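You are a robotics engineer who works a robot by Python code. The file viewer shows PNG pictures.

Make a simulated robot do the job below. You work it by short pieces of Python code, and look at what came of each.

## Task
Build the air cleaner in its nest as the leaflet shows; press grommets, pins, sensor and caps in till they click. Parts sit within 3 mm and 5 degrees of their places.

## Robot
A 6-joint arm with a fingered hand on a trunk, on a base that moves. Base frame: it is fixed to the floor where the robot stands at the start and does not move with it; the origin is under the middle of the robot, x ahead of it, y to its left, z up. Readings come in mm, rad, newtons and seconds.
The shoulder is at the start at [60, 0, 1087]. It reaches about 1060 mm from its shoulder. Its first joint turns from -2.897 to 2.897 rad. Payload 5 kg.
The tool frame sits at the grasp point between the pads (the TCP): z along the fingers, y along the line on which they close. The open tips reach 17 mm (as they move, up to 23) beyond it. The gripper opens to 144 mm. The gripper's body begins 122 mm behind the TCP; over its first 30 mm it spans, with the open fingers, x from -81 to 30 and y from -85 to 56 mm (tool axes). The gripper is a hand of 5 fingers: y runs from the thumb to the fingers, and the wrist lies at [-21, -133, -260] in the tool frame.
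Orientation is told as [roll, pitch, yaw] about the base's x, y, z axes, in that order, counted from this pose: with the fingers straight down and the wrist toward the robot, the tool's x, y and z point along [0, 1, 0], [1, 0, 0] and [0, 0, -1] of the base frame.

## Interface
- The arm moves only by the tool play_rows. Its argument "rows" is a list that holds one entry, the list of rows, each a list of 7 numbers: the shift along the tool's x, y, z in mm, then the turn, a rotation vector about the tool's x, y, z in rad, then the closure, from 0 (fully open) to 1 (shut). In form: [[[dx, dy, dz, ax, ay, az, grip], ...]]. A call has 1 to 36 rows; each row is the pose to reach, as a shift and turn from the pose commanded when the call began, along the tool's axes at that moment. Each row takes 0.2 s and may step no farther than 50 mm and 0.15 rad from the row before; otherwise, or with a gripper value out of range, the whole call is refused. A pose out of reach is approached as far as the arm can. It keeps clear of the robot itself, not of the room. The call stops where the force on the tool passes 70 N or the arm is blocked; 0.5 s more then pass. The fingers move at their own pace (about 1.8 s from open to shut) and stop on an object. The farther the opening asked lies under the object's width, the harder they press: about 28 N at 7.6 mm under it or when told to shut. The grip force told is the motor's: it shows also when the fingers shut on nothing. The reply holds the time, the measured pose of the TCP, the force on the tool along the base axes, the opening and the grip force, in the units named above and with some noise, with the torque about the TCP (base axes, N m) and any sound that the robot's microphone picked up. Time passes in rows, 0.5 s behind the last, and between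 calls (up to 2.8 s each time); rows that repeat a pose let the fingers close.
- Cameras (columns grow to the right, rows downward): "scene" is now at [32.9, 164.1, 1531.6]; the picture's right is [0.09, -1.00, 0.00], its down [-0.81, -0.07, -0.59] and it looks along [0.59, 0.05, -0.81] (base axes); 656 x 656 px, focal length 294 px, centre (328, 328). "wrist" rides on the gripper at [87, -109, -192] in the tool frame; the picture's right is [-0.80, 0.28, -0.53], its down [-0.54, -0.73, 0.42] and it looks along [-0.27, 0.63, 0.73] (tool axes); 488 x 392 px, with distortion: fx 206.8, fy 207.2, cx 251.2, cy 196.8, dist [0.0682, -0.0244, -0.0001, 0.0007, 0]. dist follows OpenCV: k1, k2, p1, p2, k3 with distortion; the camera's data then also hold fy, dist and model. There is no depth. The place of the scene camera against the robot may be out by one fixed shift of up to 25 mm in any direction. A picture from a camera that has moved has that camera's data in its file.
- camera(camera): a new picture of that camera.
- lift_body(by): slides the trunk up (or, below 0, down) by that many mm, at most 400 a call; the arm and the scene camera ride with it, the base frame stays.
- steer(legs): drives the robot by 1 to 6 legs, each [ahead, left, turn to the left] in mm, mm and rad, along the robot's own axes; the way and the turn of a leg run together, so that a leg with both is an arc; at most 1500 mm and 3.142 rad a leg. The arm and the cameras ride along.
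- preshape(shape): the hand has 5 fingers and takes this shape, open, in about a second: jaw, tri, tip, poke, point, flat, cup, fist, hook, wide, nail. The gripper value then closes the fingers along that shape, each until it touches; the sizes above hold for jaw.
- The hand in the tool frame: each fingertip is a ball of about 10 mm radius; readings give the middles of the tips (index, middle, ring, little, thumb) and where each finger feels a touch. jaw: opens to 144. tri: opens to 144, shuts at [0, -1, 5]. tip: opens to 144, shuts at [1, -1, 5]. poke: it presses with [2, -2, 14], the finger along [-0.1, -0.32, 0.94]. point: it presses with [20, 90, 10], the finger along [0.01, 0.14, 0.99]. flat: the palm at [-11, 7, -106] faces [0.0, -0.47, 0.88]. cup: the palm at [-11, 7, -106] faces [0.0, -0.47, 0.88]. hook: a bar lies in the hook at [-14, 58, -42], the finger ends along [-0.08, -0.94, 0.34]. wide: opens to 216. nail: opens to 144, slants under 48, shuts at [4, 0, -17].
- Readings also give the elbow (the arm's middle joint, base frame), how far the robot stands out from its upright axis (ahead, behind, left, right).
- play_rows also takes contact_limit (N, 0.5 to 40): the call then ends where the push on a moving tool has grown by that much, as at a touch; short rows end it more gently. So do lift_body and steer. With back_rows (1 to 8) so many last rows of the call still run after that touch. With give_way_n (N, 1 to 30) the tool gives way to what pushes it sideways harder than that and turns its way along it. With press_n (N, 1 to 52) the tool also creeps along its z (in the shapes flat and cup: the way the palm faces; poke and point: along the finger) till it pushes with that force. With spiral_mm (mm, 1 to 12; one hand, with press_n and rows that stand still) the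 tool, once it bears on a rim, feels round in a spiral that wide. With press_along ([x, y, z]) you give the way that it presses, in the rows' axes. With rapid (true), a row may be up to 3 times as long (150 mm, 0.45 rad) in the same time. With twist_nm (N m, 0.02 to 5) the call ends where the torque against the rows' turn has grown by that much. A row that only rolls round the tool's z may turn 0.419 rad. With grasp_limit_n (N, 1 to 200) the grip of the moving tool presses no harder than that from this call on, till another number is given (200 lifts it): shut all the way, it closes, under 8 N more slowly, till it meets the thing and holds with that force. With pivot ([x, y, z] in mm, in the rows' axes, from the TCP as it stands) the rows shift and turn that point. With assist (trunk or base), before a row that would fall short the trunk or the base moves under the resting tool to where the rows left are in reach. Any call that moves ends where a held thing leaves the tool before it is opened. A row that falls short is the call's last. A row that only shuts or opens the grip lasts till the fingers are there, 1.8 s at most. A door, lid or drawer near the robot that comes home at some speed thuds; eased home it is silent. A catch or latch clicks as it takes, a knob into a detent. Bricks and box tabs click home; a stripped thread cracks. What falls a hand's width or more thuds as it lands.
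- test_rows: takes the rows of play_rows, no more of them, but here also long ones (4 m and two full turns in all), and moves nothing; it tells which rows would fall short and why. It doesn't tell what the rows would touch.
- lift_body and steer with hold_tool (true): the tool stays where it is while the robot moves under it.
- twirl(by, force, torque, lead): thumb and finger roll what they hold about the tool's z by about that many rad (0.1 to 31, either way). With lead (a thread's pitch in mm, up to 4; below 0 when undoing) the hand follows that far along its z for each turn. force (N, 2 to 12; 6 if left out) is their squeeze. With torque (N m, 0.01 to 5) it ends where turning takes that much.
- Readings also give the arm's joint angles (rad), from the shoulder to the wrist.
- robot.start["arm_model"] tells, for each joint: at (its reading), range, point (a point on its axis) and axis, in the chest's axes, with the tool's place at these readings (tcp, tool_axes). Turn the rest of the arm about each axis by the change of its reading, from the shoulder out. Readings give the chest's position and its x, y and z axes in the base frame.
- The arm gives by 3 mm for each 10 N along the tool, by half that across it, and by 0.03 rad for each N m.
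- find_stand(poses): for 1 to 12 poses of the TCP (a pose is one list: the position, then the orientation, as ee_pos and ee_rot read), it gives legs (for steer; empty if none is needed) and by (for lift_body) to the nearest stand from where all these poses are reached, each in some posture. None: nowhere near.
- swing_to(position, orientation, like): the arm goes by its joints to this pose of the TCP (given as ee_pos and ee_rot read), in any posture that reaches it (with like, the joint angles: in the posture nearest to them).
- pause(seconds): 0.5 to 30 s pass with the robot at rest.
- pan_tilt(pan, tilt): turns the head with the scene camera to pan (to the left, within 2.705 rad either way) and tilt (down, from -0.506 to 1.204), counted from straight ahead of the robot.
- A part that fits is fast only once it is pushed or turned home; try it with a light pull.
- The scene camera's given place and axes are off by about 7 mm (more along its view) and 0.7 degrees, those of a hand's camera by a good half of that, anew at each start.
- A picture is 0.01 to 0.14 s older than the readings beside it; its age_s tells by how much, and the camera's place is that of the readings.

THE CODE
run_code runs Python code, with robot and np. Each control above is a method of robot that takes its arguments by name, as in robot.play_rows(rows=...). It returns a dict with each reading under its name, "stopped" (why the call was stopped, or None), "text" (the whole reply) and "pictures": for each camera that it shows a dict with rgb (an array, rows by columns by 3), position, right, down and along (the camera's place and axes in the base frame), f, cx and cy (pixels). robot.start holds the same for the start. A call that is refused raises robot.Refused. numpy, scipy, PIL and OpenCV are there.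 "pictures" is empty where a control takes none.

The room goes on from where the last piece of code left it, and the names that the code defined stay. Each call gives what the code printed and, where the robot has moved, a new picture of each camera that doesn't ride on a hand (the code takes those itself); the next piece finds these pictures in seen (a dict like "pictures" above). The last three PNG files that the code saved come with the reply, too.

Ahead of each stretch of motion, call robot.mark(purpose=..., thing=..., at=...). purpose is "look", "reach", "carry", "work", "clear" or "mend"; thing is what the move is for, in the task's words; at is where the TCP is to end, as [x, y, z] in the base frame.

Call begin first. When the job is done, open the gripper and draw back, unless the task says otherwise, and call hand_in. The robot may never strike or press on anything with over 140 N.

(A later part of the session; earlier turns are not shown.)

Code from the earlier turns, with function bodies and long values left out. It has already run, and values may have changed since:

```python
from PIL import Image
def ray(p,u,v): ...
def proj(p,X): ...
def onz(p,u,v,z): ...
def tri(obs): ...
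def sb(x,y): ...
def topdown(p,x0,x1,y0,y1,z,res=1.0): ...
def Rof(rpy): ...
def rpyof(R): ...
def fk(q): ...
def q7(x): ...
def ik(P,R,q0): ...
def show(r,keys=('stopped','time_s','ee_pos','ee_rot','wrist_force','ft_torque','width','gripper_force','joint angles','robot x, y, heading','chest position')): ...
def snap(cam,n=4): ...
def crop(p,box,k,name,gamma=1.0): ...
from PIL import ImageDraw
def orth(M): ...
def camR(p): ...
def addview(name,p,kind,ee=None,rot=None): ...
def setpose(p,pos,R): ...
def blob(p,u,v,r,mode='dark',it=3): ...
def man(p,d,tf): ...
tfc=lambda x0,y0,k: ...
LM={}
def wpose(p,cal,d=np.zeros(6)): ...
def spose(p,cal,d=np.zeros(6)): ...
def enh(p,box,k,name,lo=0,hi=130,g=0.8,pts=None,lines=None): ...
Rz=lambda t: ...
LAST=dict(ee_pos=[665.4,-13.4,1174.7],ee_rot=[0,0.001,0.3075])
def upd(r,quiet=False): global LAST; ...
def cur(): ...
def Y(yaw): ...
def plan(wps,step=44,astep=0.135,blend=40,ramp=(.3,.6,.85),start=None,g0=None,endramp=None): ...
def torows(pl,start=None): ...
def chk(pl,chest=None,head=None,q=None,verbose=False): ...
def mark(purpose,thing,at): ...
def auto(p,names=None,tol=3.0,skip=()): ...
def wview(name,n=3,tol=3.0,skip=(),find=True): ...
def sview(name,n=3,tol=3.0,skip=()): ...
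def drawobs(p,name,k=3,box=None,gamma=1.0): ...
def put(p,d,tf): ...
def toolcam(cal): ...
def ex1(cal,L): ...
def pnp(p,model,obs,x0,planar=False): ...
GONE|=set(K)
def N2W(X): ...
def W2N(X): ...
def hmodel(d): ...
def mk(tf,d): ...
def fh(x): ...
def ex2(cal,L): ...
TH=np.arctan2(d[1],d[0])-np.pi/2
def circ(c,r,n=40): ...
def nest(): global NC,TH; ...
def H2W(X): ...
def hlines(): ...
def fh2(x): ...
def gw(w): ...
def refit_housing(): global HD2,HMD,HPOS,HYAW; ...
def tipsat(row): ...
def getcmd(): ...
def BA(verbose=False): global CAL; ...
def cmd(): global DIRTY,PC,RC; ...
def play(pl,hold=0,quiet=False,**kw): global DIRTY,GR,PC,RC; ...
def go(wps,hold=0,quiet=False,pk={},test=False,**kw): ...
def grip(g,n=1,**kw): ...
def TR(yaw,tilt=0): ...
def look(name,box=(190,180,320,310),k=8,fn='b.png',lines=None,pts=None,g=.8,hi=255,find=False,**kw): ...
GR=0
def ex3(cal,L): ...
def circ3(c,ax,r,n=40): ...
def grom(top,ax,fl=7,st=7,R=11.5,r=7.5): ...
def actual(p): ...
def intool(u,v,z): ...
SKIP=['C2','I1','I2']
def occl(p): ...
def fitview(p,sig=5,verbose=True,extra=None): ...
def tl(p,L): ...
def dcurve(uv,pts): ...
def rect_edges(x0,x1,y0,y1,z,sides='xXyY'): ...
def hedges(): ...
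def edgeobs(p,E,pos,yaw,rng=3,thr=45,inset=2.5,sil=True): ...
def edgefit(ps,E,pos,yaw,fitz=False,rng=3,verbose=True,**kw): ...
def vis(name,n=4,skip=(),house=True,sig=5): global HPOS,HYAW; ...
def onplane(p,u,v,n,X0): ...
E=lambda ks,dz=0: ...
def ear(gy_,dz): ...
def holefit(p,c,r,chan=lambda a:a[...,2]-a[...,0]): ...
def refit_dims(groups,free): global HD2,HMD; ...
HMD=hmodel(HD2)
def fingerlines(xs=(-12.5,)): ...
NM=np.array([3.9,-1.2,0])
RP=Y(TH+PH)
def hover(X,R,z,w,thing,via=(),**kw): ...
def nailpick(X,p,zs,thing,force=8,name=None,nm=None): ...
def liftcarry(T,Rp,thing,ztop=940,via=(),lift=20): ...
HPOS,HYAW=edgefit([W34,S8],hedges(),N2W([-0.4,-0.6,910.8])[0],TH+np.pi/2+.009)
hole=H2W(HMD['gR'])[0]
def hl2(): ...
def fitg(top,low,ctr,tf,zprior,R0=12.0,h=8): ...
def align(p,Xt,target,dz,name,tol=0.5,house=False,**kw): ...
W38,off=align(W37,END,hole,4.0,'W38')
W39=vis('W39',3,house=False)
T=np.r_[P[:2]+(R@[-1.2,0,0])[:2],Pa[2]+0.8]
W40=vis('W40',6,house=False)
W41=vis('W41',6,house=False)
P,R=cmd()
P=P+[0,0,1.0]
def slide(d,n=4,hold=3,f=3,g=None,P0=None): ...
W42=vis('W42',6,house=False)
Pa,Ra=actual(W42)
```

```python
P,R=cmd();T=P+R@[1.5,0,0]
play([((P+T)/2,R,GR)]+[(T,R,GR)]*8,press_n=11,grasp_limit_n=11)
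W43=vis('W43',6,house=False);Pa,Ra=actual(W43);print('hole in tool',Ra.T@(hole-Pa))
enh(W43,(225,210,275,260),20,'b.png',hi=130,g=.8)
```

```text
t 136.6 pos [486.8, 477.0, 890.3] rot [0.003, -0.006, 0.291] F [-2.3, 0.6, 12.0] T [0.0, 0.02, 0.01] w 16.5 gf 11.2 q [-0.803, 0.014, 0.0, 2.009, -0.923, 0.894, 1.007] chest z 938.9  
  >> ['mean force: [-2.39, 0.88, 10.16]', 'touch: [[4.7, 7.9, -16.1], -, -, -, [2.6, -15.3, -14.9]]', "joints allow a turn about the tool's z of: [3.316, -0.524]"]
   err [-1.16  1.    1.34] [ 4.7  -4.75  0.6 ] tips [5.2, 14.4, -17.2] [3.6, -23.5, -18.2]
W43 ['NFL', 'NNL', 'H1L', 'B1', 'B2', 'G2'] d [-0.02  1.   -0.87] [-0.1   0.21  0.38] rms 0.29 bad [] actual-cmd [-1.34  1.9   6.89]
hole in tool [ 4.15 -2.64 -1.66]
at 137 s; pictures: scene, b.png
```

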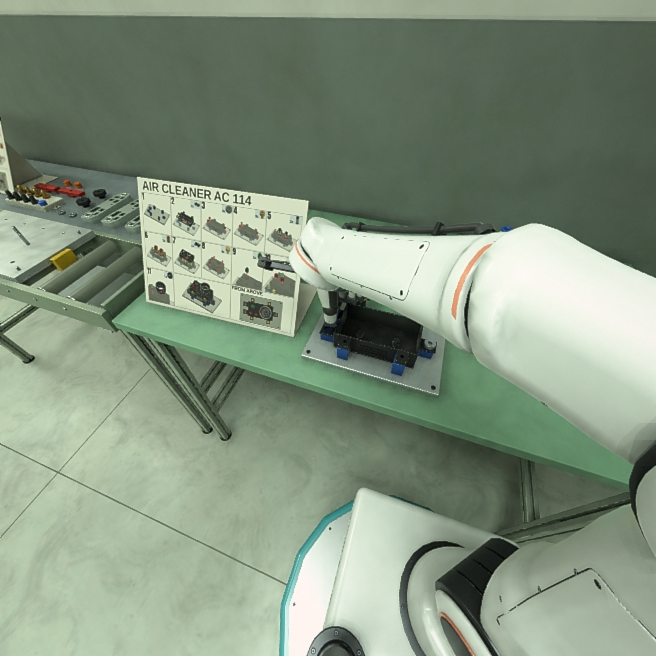

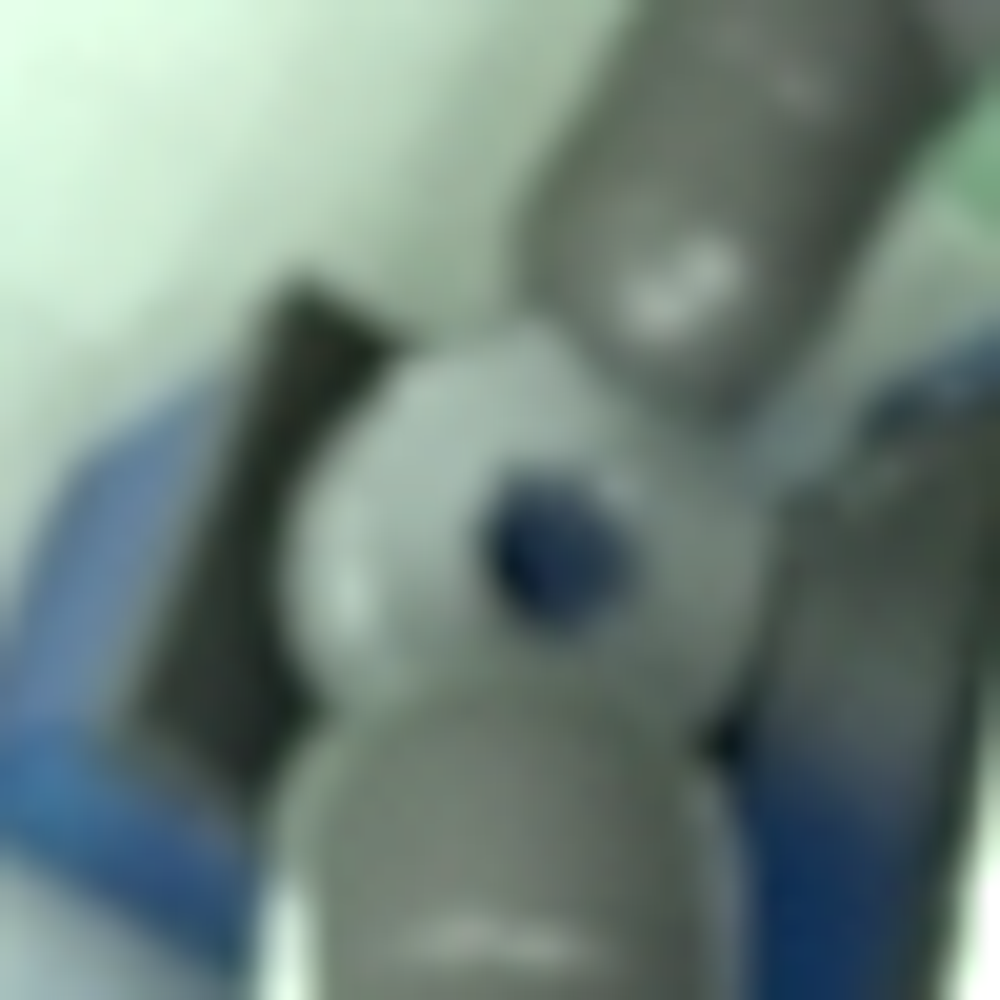

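```python
import inspect
W44=vis('W44',5,house=False)
Pa,Ra=actual(W44);print(Pa, Ra.T@(hole-Pa))
enh(W44,(150,90,350,260),5,'a.png',0,200,.8,lines=[circ(hole,8.2)])
crop(W44,(0,0,488,392),2,'b.png')
print({k:np.round(v,1) for k,v in LM.items()}, GONE, SKIP)
```

```text
W44 ['NFL', 'NNL', 'H1L', 'B1', 'B2', 'G2'] d [-0.02  1.   -0.86] [-0.1   0.21  0.34] rms 0.29 bad [] actual-cmd [-1.34  1.9   6.9 ]
[486.78 478.   889.44] [ 4.15 -2.64 -1.65]
{'NFL': array([529.5, 523.1, 862.8]), 'NFR': array([608.1, 260.2, 862.8]), 'NNL': array([372.1, 475.6, 862.8]), 'NNR': array([451.1, 212.6, 862.8]), 'H1L': array([616.8, 580.7, 854.8]), 'H1R': array([656.4, 448.5, 855. ]), 'H2L': array([664.7, 406.8, 854.7]), 'H2R': array([703.7, 274.8, 854.8]), 'P1': array([654.3, 375.8, 874.7]), 'P2': array([666.4, 335.5, 874.7]), 'P3': array([678.6, 295.4, 874.8]), 'P4': array([697.8, 388.9, 874.8]), 'B1': array([646.3, 560.8, 871.9]), 'B2': array([658.3, 520.6, 871.9]), 'B3': array([670.5, 480.5, 871.9]), 'C1': array([680.7,  75.2, 861.2]), 'C2': array([1032.9,  309.3,  860.8]), 'I1': array([956.4, 213.5, 921.5]), 'I2': array([1040.3,  249.9,  921.4]), 'KpFL': array([928.7, 133.2, 900.3]), 'KpFR': array([965.6,  12.8, 900.3]), 'KpNL': array([814.3,  97.8, 900.3]), 'KpNR': array([850.8, -23.4, 900.3]), 'KrFR': array([989.3,  33.7, 898.4]), 'KrNR': array([822.4, -18.2, 898.4]), 'KbNL': array([792.1,  75.7, 850.7]), 'KbNR': array([820.7, -18.6, 850.6]), 'KrFL': array([962. , 125.6, 898.4]), 'KrNL': array([791.8,  74.7, 898.4]), 'KeFL': array([935.9, 148.1, 899.1]), 'Ks1': array([930.2,  67.7, 866.4]), 'Ks2': array([850.3,  41.9, 866.8]), 'G1': array([602.5, 548.3, 875.7]), 'G2': array([614.6, 508.1, 875.7]), 'G3': array([626.6, 467.9, 875.7])} {'KeFL', 'KbNR', 'KrNL', 'KrFL', 'KrNR', 'KpFL', 'Ks1',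 'KrFR', 'KpNR', 'Ks2', 'KpNL', 'G1', 'KpFR', 'G3', 'KbNL'} ['C2', 'I1', 'I2']
at 137 s; pictures: a.png, b.png
```

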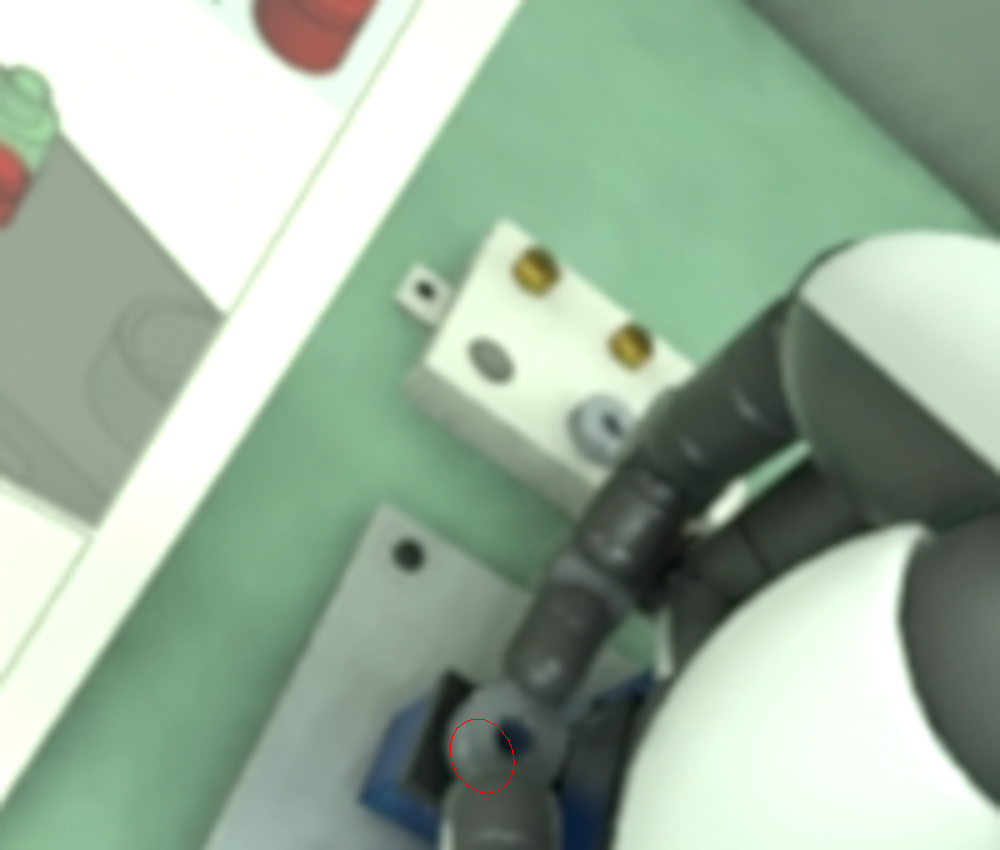

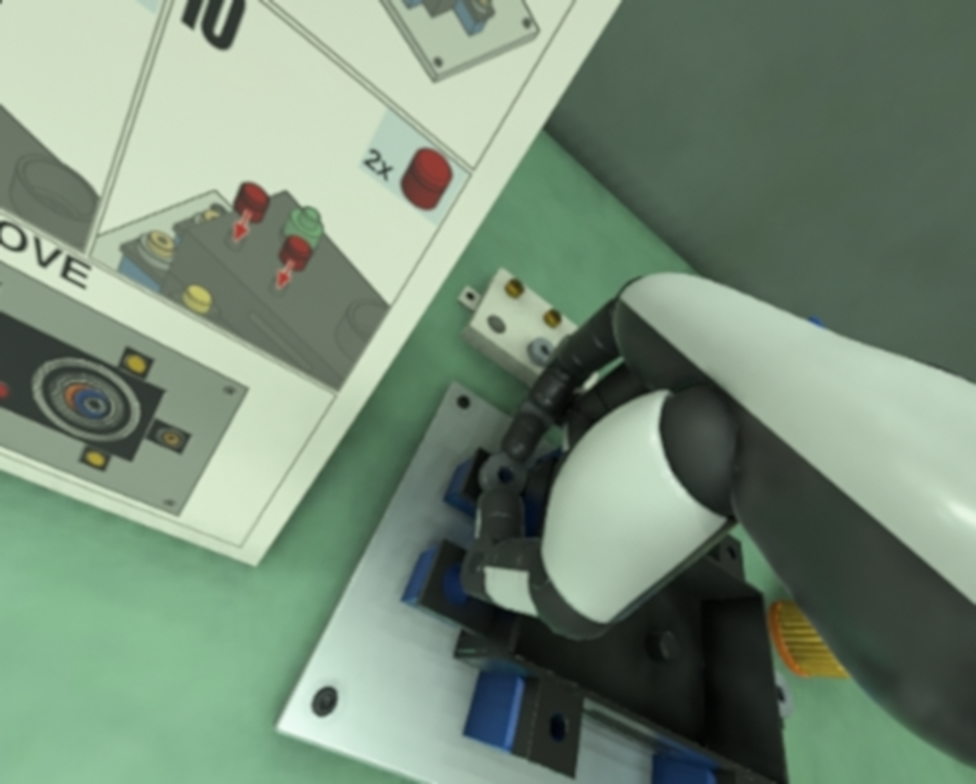

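```python
print(HMD, HPOS, HYAW, hole)
gl=H2W(HMD['gL'])[0]
print(holefit(W44,gl,8.2), gl)
enh(W44,(190,205,320,335),8,'a.png',0,130,.8,lines=[circ(hole,8.2),circ(gl,8.2)])
enh(W44,(190,205,320,335),8,'b.png',0,130,.8)
```

```text
{'pFL': array([59.97, 63.09,  0.  ]), 'rFL': array([89.92, 49.84,  0.  ]), 'bFL': array([ 89.92,  49.84, -47.9 ]), 'eoFL': array([72.01, 76.26,  0.  ]), 'eiFL': array([48.32, 76.26,  0.  ]), 'pFR': array([ 59.97, -63.09,   0.  ]), 'rFR': array([ 89.92, -49.84,   0.  ]), 'bFR': array([ 89.92, -49.84, -47.9 ]), 'eoFR': array([ 72.01, -76.26,   0.  ]), 'eiFR': array([ 48.32, -76.26,   0.  ]), 'pNL': array([-59.97,  63.09,   0.  ]), 'rNL': array([-89.92,  49.84,   0.  ]), 'bNL': array([-89.92,  49.84, -47.9 ]), 'eoNL': array([-72.01,  76.26,   0.  ]), 'eiNL': array([-48.32,  76.26,   0.  ]), 'pNR': array([-59.97, -63.09,   0.  ]), 'rNR': array([-89.92, -49.84,   0.  ]), 'bNR': array([-89.92, -49.84, -47.9 ]), 'eoNR': array([-72.01, -76.26,   0.  ]), 'eiNR': array([-48.32, -76.26,   0.  ]), 'gL': array([110.8 ,  27.07, -19.72]), 'gR': array([110.8 , -27.07, -19.72]), 'gN': array([-110.8 ,    0.  ,  -19.72]), 'gLo': array([125.93,  41.83, -19.72]), 'gLi': array([125.93,  12.31, -19.72]), 'gRo': array([125.93, -41.83, -19.72]), 'gRi': array([125.93, -12.31, -19.72]), 'gNL': array([-125.93,   14.76,  -19.72]), 'gNR': array([-125.93,  -14.76,  -19.72]), 's1': array([ 41.58,   0.  , -33.47]), 's2': array([-41.58,   0.  , -33.47])} [490.14 367.37 910.81] 1.872645122498447 [483.05 481.21 891.09]
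(array([431.46, 465.29, 891.09]), np.float64(8.318120918893179)) [431.36 465.12 891.09]
at 137 s; pictures: a.png, b.png
```

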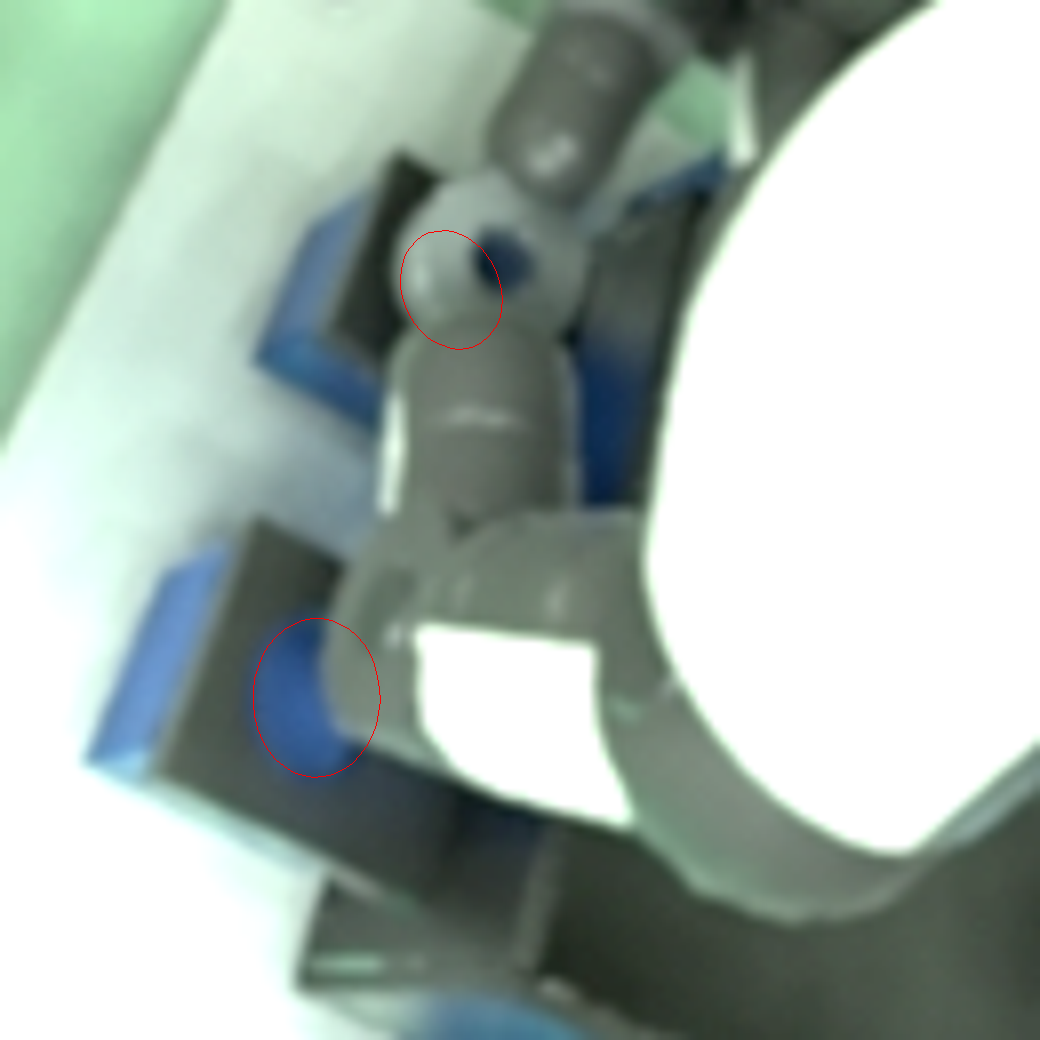

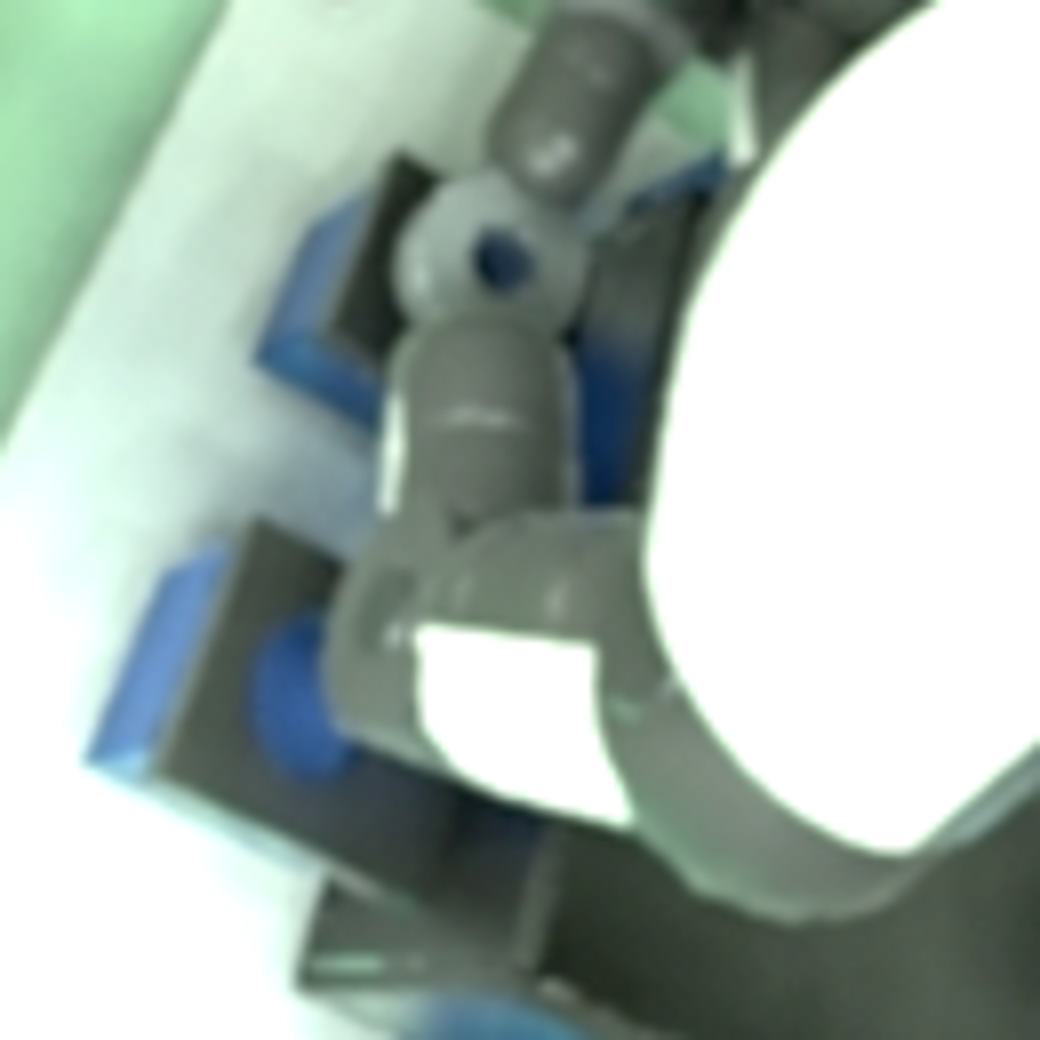

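```python
mark('work','grommet',[487.8,477.3,884.5])
P,R=cmd();print(P)
r=slide((0,2.4),n=6,hold=3,f=5,P0=P+[0,0,1.5])
W45=vis('W45',4,house=False);Pa,Ra=actual(W45);print(Pa, Ra.T@(hole-Pa))
enh(W45,(190,205,320,335),8,'b.png',0,130,.8)
```

```text
[488.12 476.1  882.55]
t 138.6 pos [488.3, 477.3, 890.5] rot [-0.001, -0.003, 0.292] F [-3.3, 1.5, 4.7] T [-0.02, 0.06, -0.01] w 16.0 gf 10.9 q [-0.799, 0.016, 0.0, 2.002, -0.918, 0.897, 0.993] chest z 938.9  
  >> ['mean force: [-2.47, 1.0, 5.12]', 'touch: [[5.7, 7.4, -15.5], -, -, -, [2.5, -14.8, -14.5]]', "joints allow a turn about the tool's z of: [3.316, -0.524]"]
   err [-2.12  0.51  6.45] [-0.01 -3.2   1.57] tips [5.2, 14.4, -17.2] [3.2, -22.5, -17.7]
W45 ['NFL', 'NNL', 'H1L', 'B1', 'B2', 'G2'] d [0.66 0.65 0.16] [ 0.2  -0.21  0.03] rms 0.24 bad [] actual-cmd [-1.31  1.3   3.01]
[488.96 477.95 890.66] [ 4.82 -4.72 -0.45]
at 139 s; pictures: scene, b.png
```

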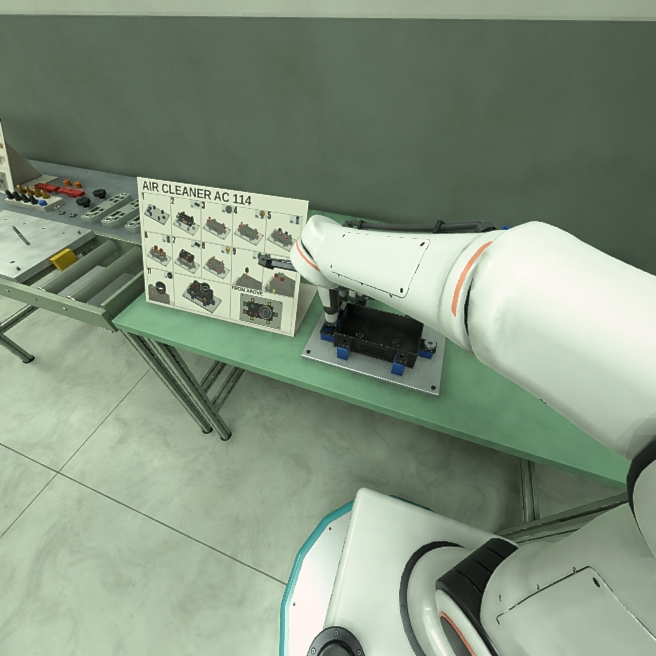

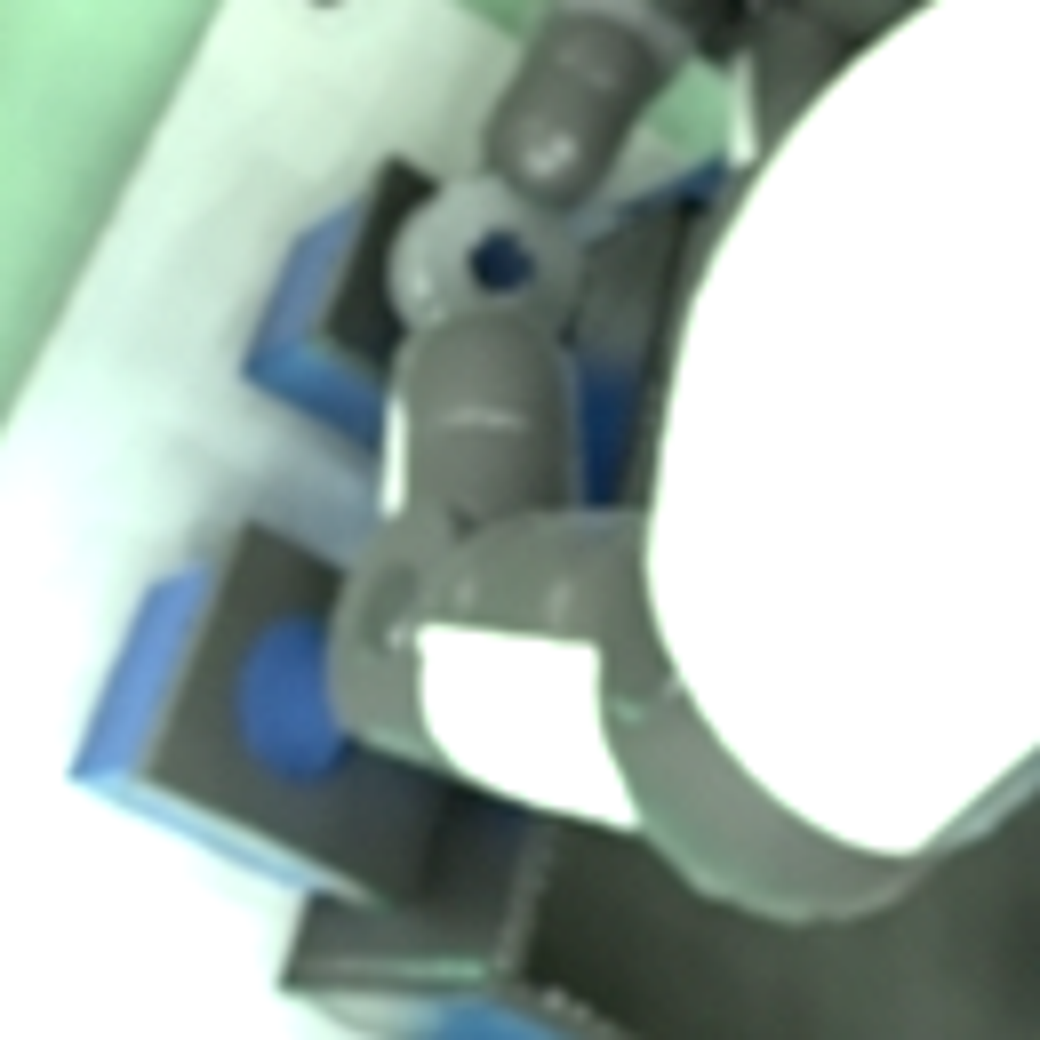

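```python
ims=[]
for n in ['W36','W37','W38','W39','W40','W41','W42','W43','W45']:
    p=globals()[n];im=enh(p,(228,215,278,260),7,None,0,140,.8);ImageDraw.Draw(im).text((3,3),n+' z%.1f'%p['ee'][2],fill='red');ims.append(im)
w,h=ims[0].size;M=Image.new('RGB',(3*w,3*h))
for i,im in enumerate(ims): M.paste(im,((i%3)*w,(i//3)*h))
M.save('a.png')
```

```text
at 139 s; pictures: a.png
```

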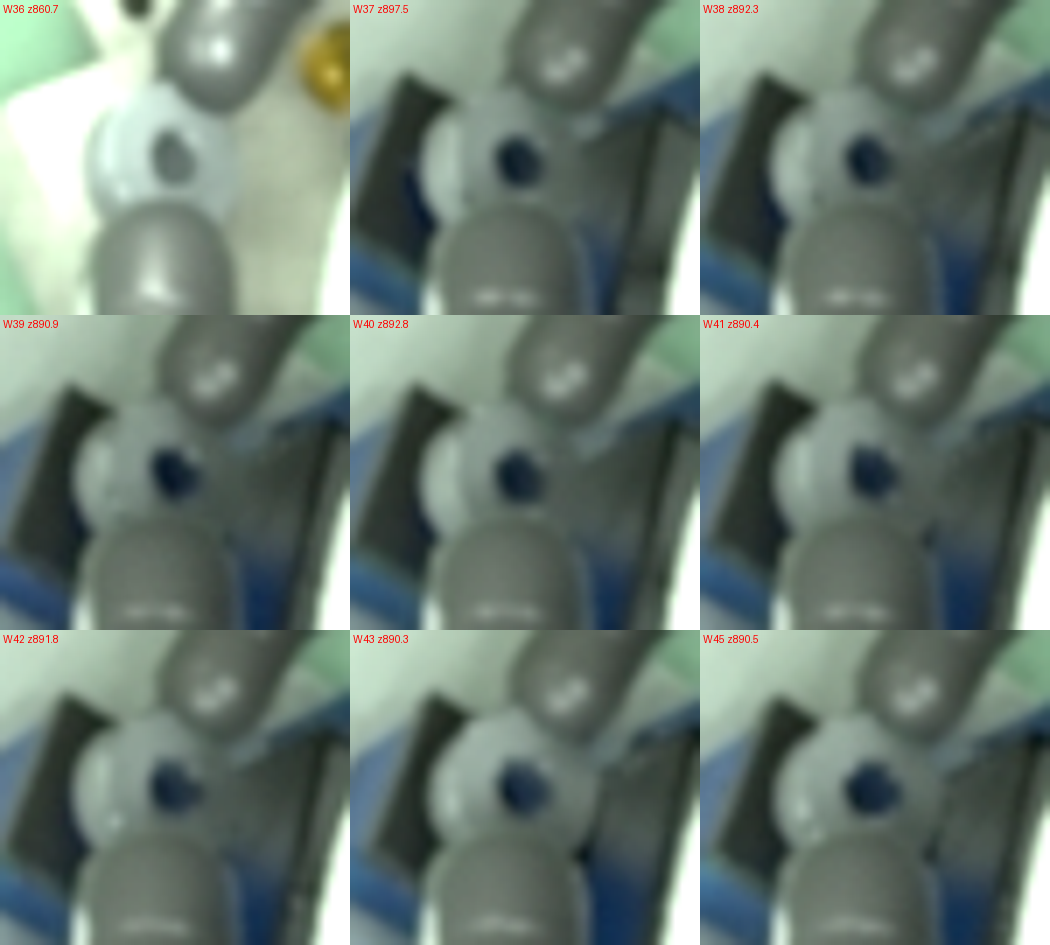

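```python
ims=[]
for ax in [(0,0,1),(-.2,0,1),(-.35,0,1),(-.2,.12,1)]:
    c=intool(*tfc(190,205,8)(502,262),-14.7)
    L=grom(c,ax,fl=8,st=6.5,R=12,r=7.75)+[circ3(c,ax,4)]
    im=enh(W45,(228,215,278,260),10,None,0,140,.8,lines=tl(W45,L));ims.append(im)
    print(c,c+14.5*np.array(ax)/np.linalg.norm(ax))
w,h=ims[0].size;M=Image.new('RGB',(2*w,2*h))
for i,im in enumerate(ims): M.paste(im,((i%2)*w,(i//2)*h))
M.save('a.png')
gl=H2W(HMD['gL'])[0]
print(holefit(W45,gl,8.2), gl)
```

```text
[  4.34  -2.82 -14.7 ] [ 4.34 -2.82 -0.2 ]
[  4.34  -2.82 -14.7 ] [ 1.49 -2.82 -0.48]
[  4.34  -2.82 -14.7 ] [-0.46 -2.82 -1.01]
[  4.34  -2.82 -14.7 ] [ 1.51 -1.12 -0.58]
(array([432.63, 465.93, 891.09]), np.float64(8.107328540503575)) [431.36 465.12 891.09]
at 139 s; pictures: a.png
```

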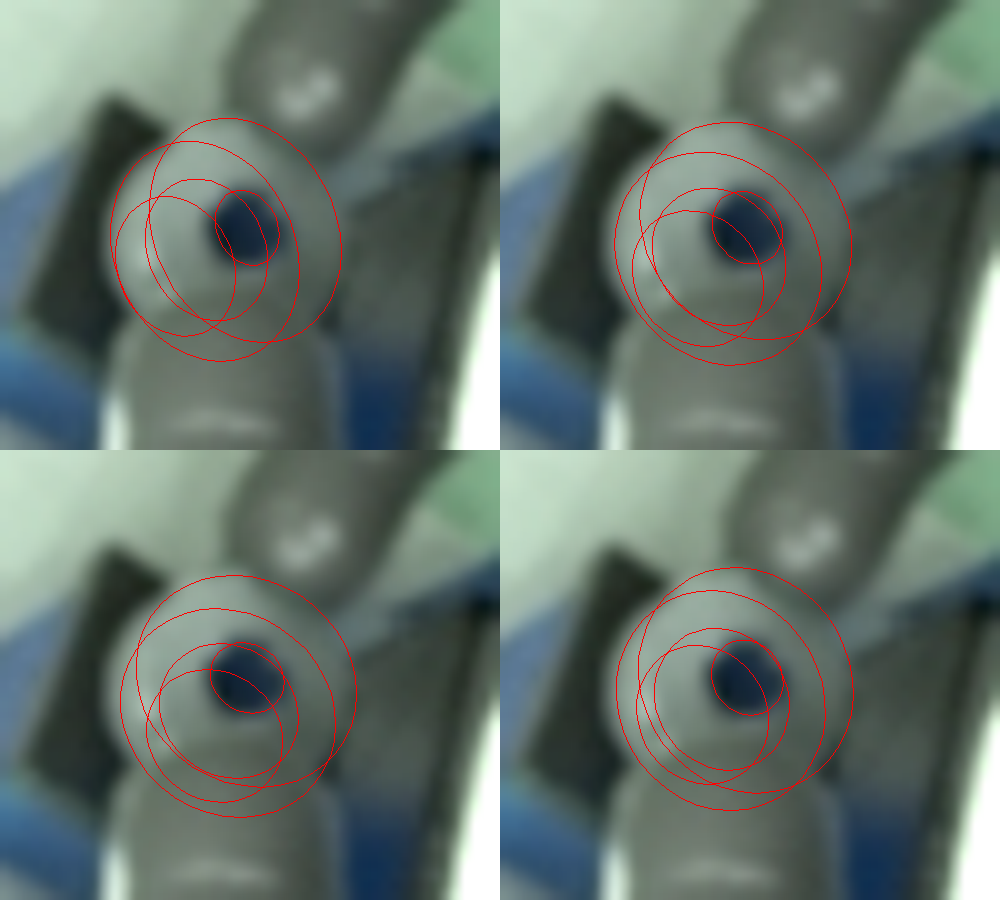

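```python
P,R=cmd();print(P,LAST['ee_pos'])
T=np.r_[P[:2]+[-0.6,0.6],890.6];mark('work','grommet',T)
play([(P+(T-P)*.6,R,1.0),(T,R,1.0),(T,R,gw(33)),(T,R,gw(33))],hold=1)
W46=vis('W46',4,house=False);Pa,Ra=actual(W46)
gl=H2W(HMD['gL'])[0];g2,_=holefit(W46,gl,8.2);print(g2-gl);h2=hole+(g2-gl);print(Pa, Ra.T@(h2-Pa))
a=enh(W46,(222,205,282,265),9,None,0,140,.8)
b=enh(W46,(222,205,282,265),9,None,0,140,.8,lines=grom(h2+[0,0,8],(0,0,-1),8,.1,12,8)+[circ(h2+[0,0,8],4)])
M=Image.new('RGB',(1080,540));M.paste(a,(0,0));M.paste(b,(540,0));M.save('a.png')
```

```text
[490.27 476.65 887.64] [488.3, 477.3, 890.5]
t 140.8 pos [489.2, 477.9, 892.5] rot [-0.001, -0.003, 0.292] F [0.6, -0.4, -0.3] T [0.01, 0.01, 0.0] w 32.5 gf 0.1 q [-0.798, 0.014, 0.0, 2.0, -0.918, 0.901, 0.99] chest z 938.9  
  >> ['mean force: [0.08, -0.04, -0.09]', "joints allow a turn about the tool's z of: [3.316, -0.524]"]
   err [-0.47  0.65  1.9 ] [ 0.03 -3.2   1.57] tips [2.2, 25.3, -15.6] [2.9, -27.9, -18.3]
W46 ['NFL', 'NNL', 'H1L', 'B1', 'B2', 'G2'] d [ 0.31 -0.59 -1.31] [-0.09  0.2  -0.49] rms 0.22 bad [] actual-cmd [-0.16  0.06  0.59]
[1.71 0.94 0.  ]
[489.51 477.31 891.19] [ 6.   -3.16  0.09]
at 141 s; pictures: scene, a.png
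```

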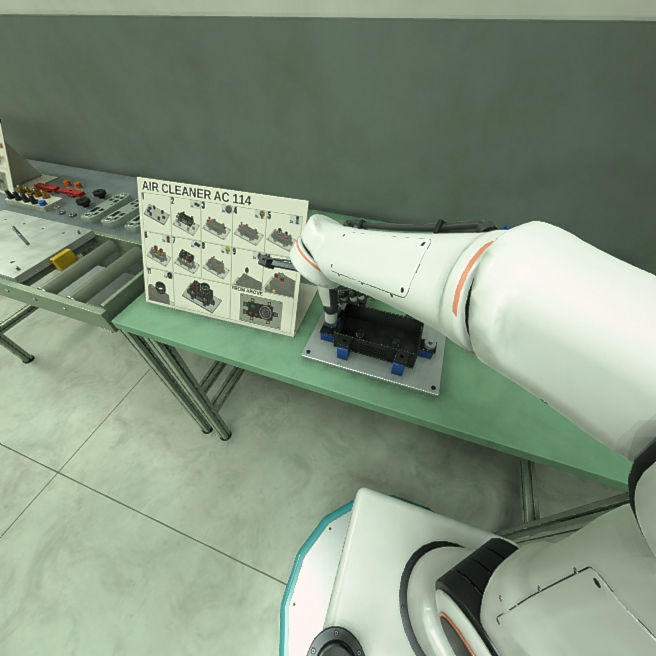

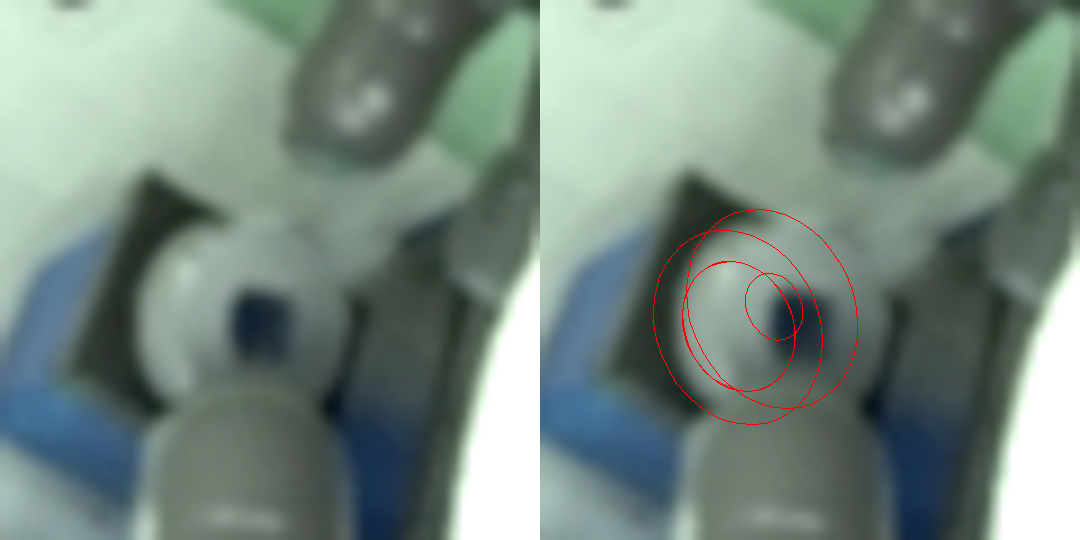

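```python
tf=tfc(222,205,9)
for z in (-8,-10,-12,-14): print(z,intool(*tf(262,327),z))
Ht=Ra.T@(h2-Pa)
ims=[]
for z in (-11,-12.5,-14):
  c=intool(*tf(262,327),z)
  for ax in [(0,0,1),(0.05,.3,1)]:
    L=grom(c,ax,fl=8,st=6.5,R=12,r=7.75)+[circ3(c,ax,4),circ(Ht,8.2)]
    im=enh(W46,(228,218,278,263),7,None,0,140,.8,lines=tl(W46,L));ims.append(im)
    print(c,c+14.5*np.array(ax)/np.linalg.norm(ax))
w,h=ims[0].size;M=Image.new('RGB',(3*w,2*h))
for i,im in enumerate(ims): M.paste(im,((i//2)*w,(i%2)*h))
M.save('a.png')
enh(W46,(228,218,278,263),20,'b.png',20,110,1)
```

```text
-8 [ 1.74 -3.58 -8.  ]
-10 [  2.67  -4.74 -10.  ]
-12 [  3.6   -5.91 -12.  ]
-14 [  4.52  -7.07 -14.  ]
[  3.13  -5.32 -11.  ] [ 3.13 -5.32  3.5 ]
[  3.13  -5.32 -11.  ] [ 3.83 -1.16  2.87]
[  3.83  -6.2  -12.5 ] [ 3.83 -6.2   2.  ]
[  3.83  -6.2  -12.5 ] [ 4.52 -2.04  1.37]
[  4.52  -7.07 -14.  ] [ 4.52 -7.07  0.5 ]
[  4.52  -7.07 -14.  ] [ 5.22 -2.91 -0.13]
at 141 s; pictures: a.png, b.png
```

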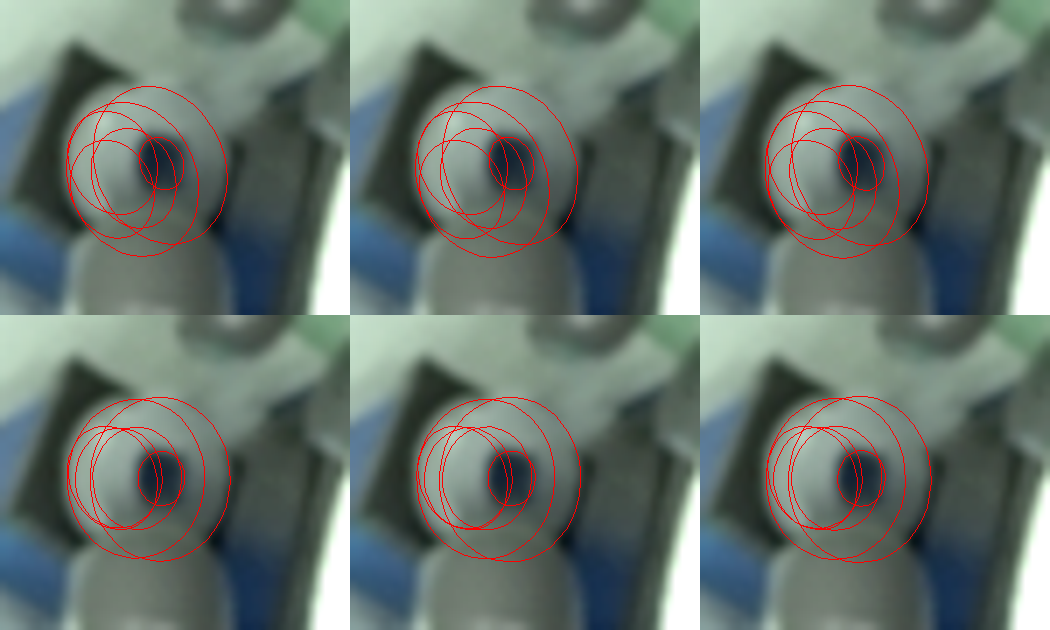

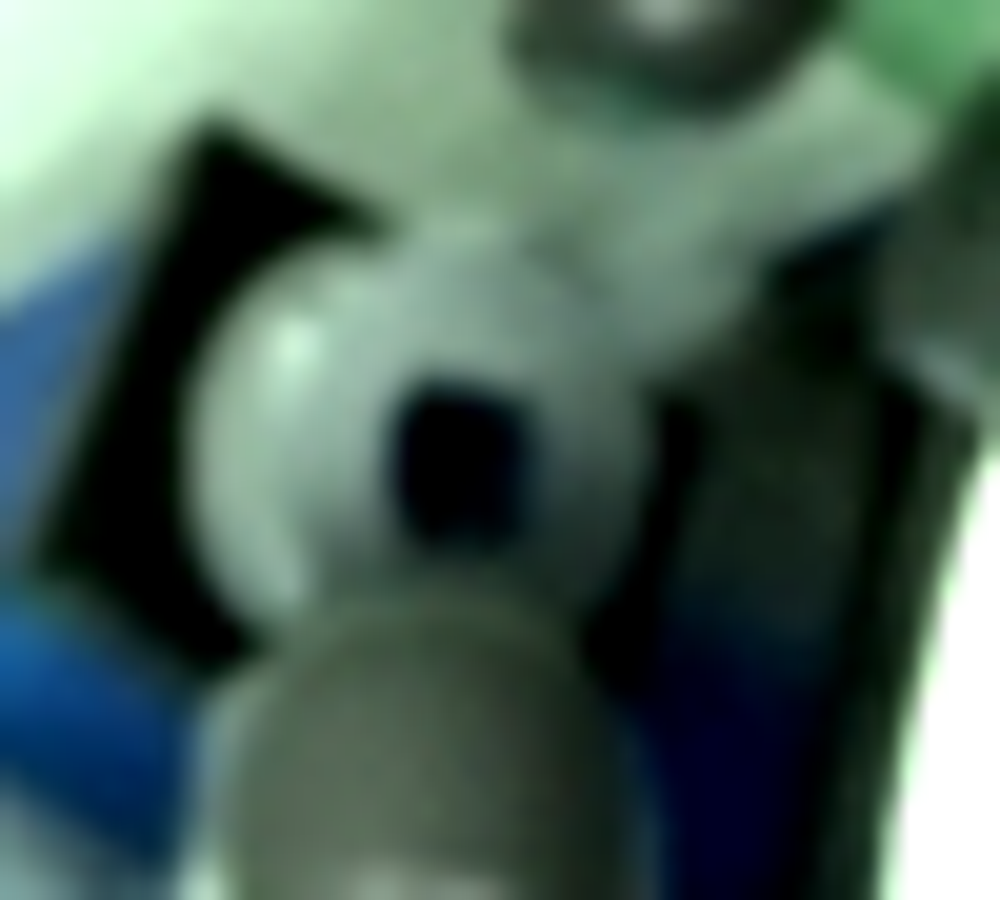

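```python
P,R=cmd()
T=P+R@np.array([-0.3,-2.6,0]);T[2]=903.5
mark('work','grommet',np.r_[T[:2],894.4]-R@[0,3.5,0])
play([(P+[0,0,4],R,GR),(P+[0,0,10],R,GR),(T,R,GR),(T,R,1.0)],grasp_limit_n=12,quiet=True)
play([(T-[0,0,2],R,1.0),(T-[0,0,3.5],R,1.0)],hold=3,press_n=4)
W47=vis('W47',3,house=False)
enh(W47,(222,205,282,265),12,'a.png',0,140,.8)
```

```text
t 145.0 pos [487.3, 475.9, 899.4] rot [0.001, -0.005, 0.292] F [-0.4, 0.7, 4.4] T [0.06, 0.01, -0.01] w 0.0 gf 11.7 q [-0.801, 0.002, 0.0, 1.991, -0.913, 0.92, 0.97] chest z 938.9  
  >> ['mean force: [-0.2, 0.64, 4.5]', "joints allow a turn about the tool's z of: [2.269, -0.524]"]
   err [ 0.04 -0.32 -0.6 ] [ 2.52 -4.55  1.58] tips [6.0, 4.7, -17.0] [2.7, -10.4, -19.2]
W47 ['NFL', 'NNL', 'H1L', 'B1', 'B2', 'G2'] d [0.35 1.25 0.62] [ 0.03  0.08 -0.08] rms 0.20 bad [] actual-cmd [-0.01  0.65  1.84]
at 145 s; pictures: scene, a.png
```

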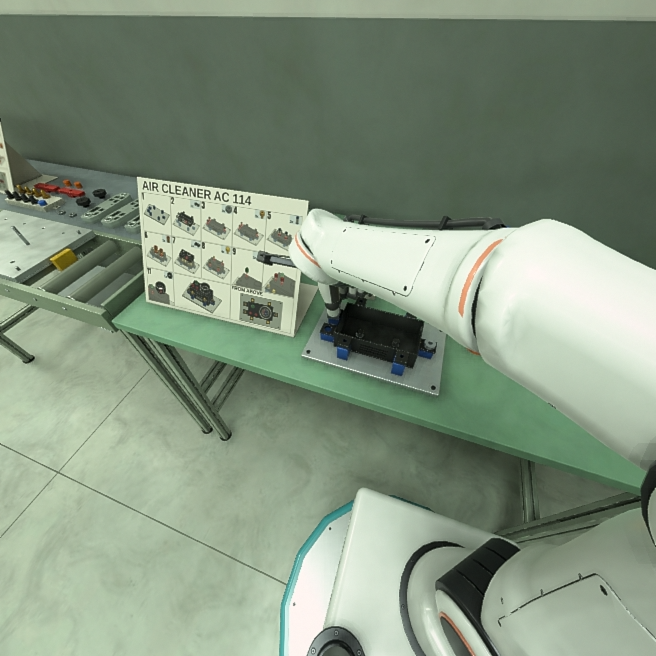

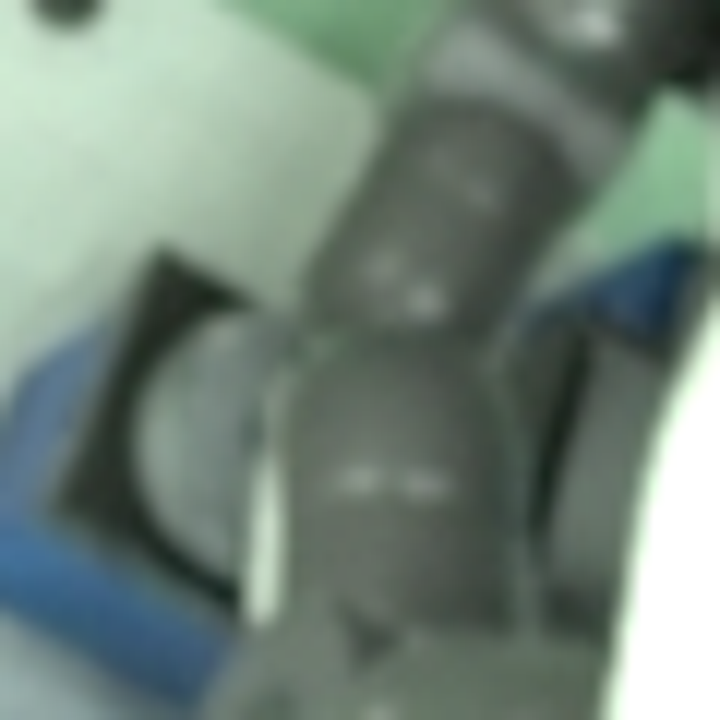

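```python
r=slide((0.5,-4.0),n=6,hold=3,f=5)
W48=vis('W48',3,house=False)
gl=H2W(HMD['gL'])[0];g2,_=holefit(W48,gl,8.2);print(g2-gl)
enh(W48,(222,205,282,265),12,'a.png',0,140,.8)
```

```text
t 147.0 pos [484.4, 475.8, 893.8] rot [0.001, -0.005, 0.292] F [1.8, -0.9, 4.7] T [0.08, 0.05, -0.02] w 0.0 gf 11.8 q [-0.808, 0.003, 0.0, 2.005, -0.922, 0.909, 0.993] chest z 938.9  
  >> ['mean force: [1.45, -0.43, 4.61]', "joints allow a turn about the tool's z of: [3.316, -0.524]", 'heard: snap']
   err [ 0.72 -0.03 -4.38] [ 2.43 -4.36  1.58] tips [6.1, 5.0, -15.0] [3.0, -9.4, -18.0]
W48 ['NFL', 'NNL', 'H1L', 'B1', 'B2', 'G2'] d [-0.11  0.94  0.5 ] [ 0.13 -0.15 -1.06] rms 0.22 bad [] actual-cmd [0.68 1.2  2.46]
[1.39 0.98 0.  ]
at 147 s; pictures: scene, a.png
```

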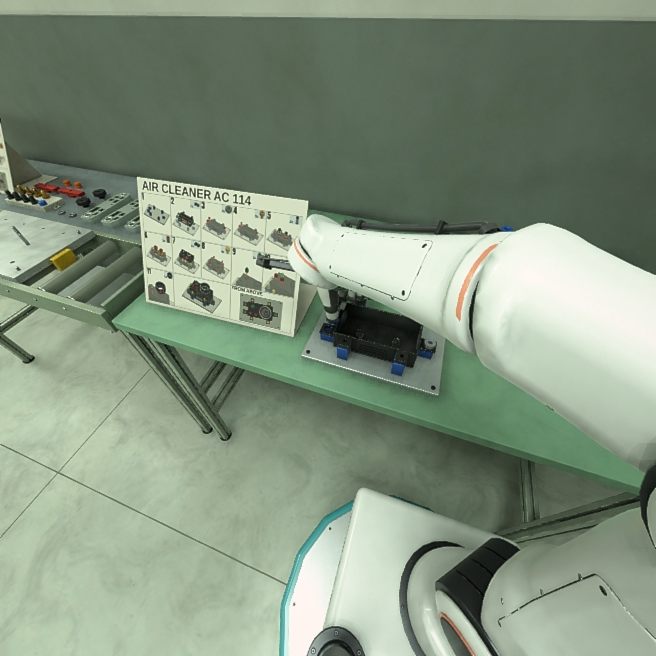

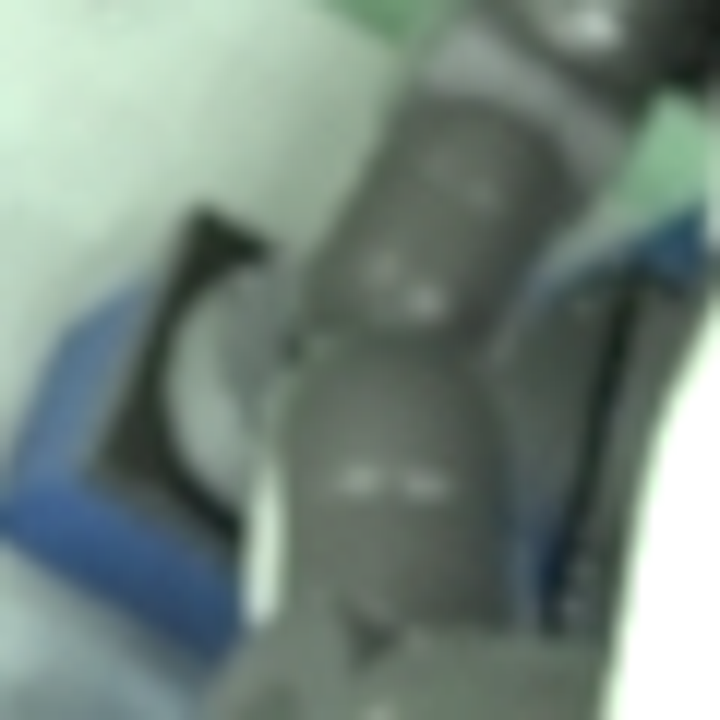

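```python
P,R=cmd()
r=play([(P,R,1.0)]*5,press_n=17)
X=LM['G2'];print(X)
P,R=cmd()
T=np.r_[(X-RP@NM)[:2],880.]
pl=plan([(np.r_[P[:2],935],R,gw(20)),(np.r_[T[:2],938],RP,gw(34)),(T,None,None)],start=(P,R),blend=28,step=36,ramp=(.35,.6,.85),endramp=(.15,.4,.7));chk(pl)
for q in pl: print(W2N(q[0]),round(rpyof(q[1])[2]-TH,2))
```

```text
t 148.2 pos [484.7, 476.2, 892.7] rot [0.009, -0.008, 0.292] F [1.5, -1.4, 15.0] T [0.16, 0.08, -0.02] w 0.0 gf 12.1 q [-0.806, 0.002, 0.0, 2.014, -0.925, 0.894, 1.011] chest z 940.2  
  >> ['mean force: [2.64, -2.11, 13.22]', "joints allow a turn about the tool's z of: [3.316, -0.524]"]
   err [1.09 0.66 0.86] [10.87 -5.17  1.69] tips [5.8, 5.8, -18.6] [3.4, -9.9, -18.9]
[614.58 508.09 875.68]
n 11 maxerr 0.0 q end [-0.43  0.27  0.    1.71  0.09  0.62 -0.55] min|q5| 0.62 max q3 2.00 min q3 1.66 maxstep 0.30
[ 24.58 105.01 894.47] -0.0
[ 24.85 104.99 913.76] 0.0
[ 39.83 104.04 933.56] 0.07
[ 64.97 102.45 935.88] 0.19
[ 90.1  100.86 936.42] 0.31
[115.24  99.27 936.97] 0.43
[140.38  97.68 937.21] 0.55
[161.63  96.33 920.12] 0.66
[162.78  96.26 897.69] 0.66
[162.78  96.26 884.83] 0.66
[162.78  96.26 880.  ] 0.66
at 148 s; pictures: scene
```

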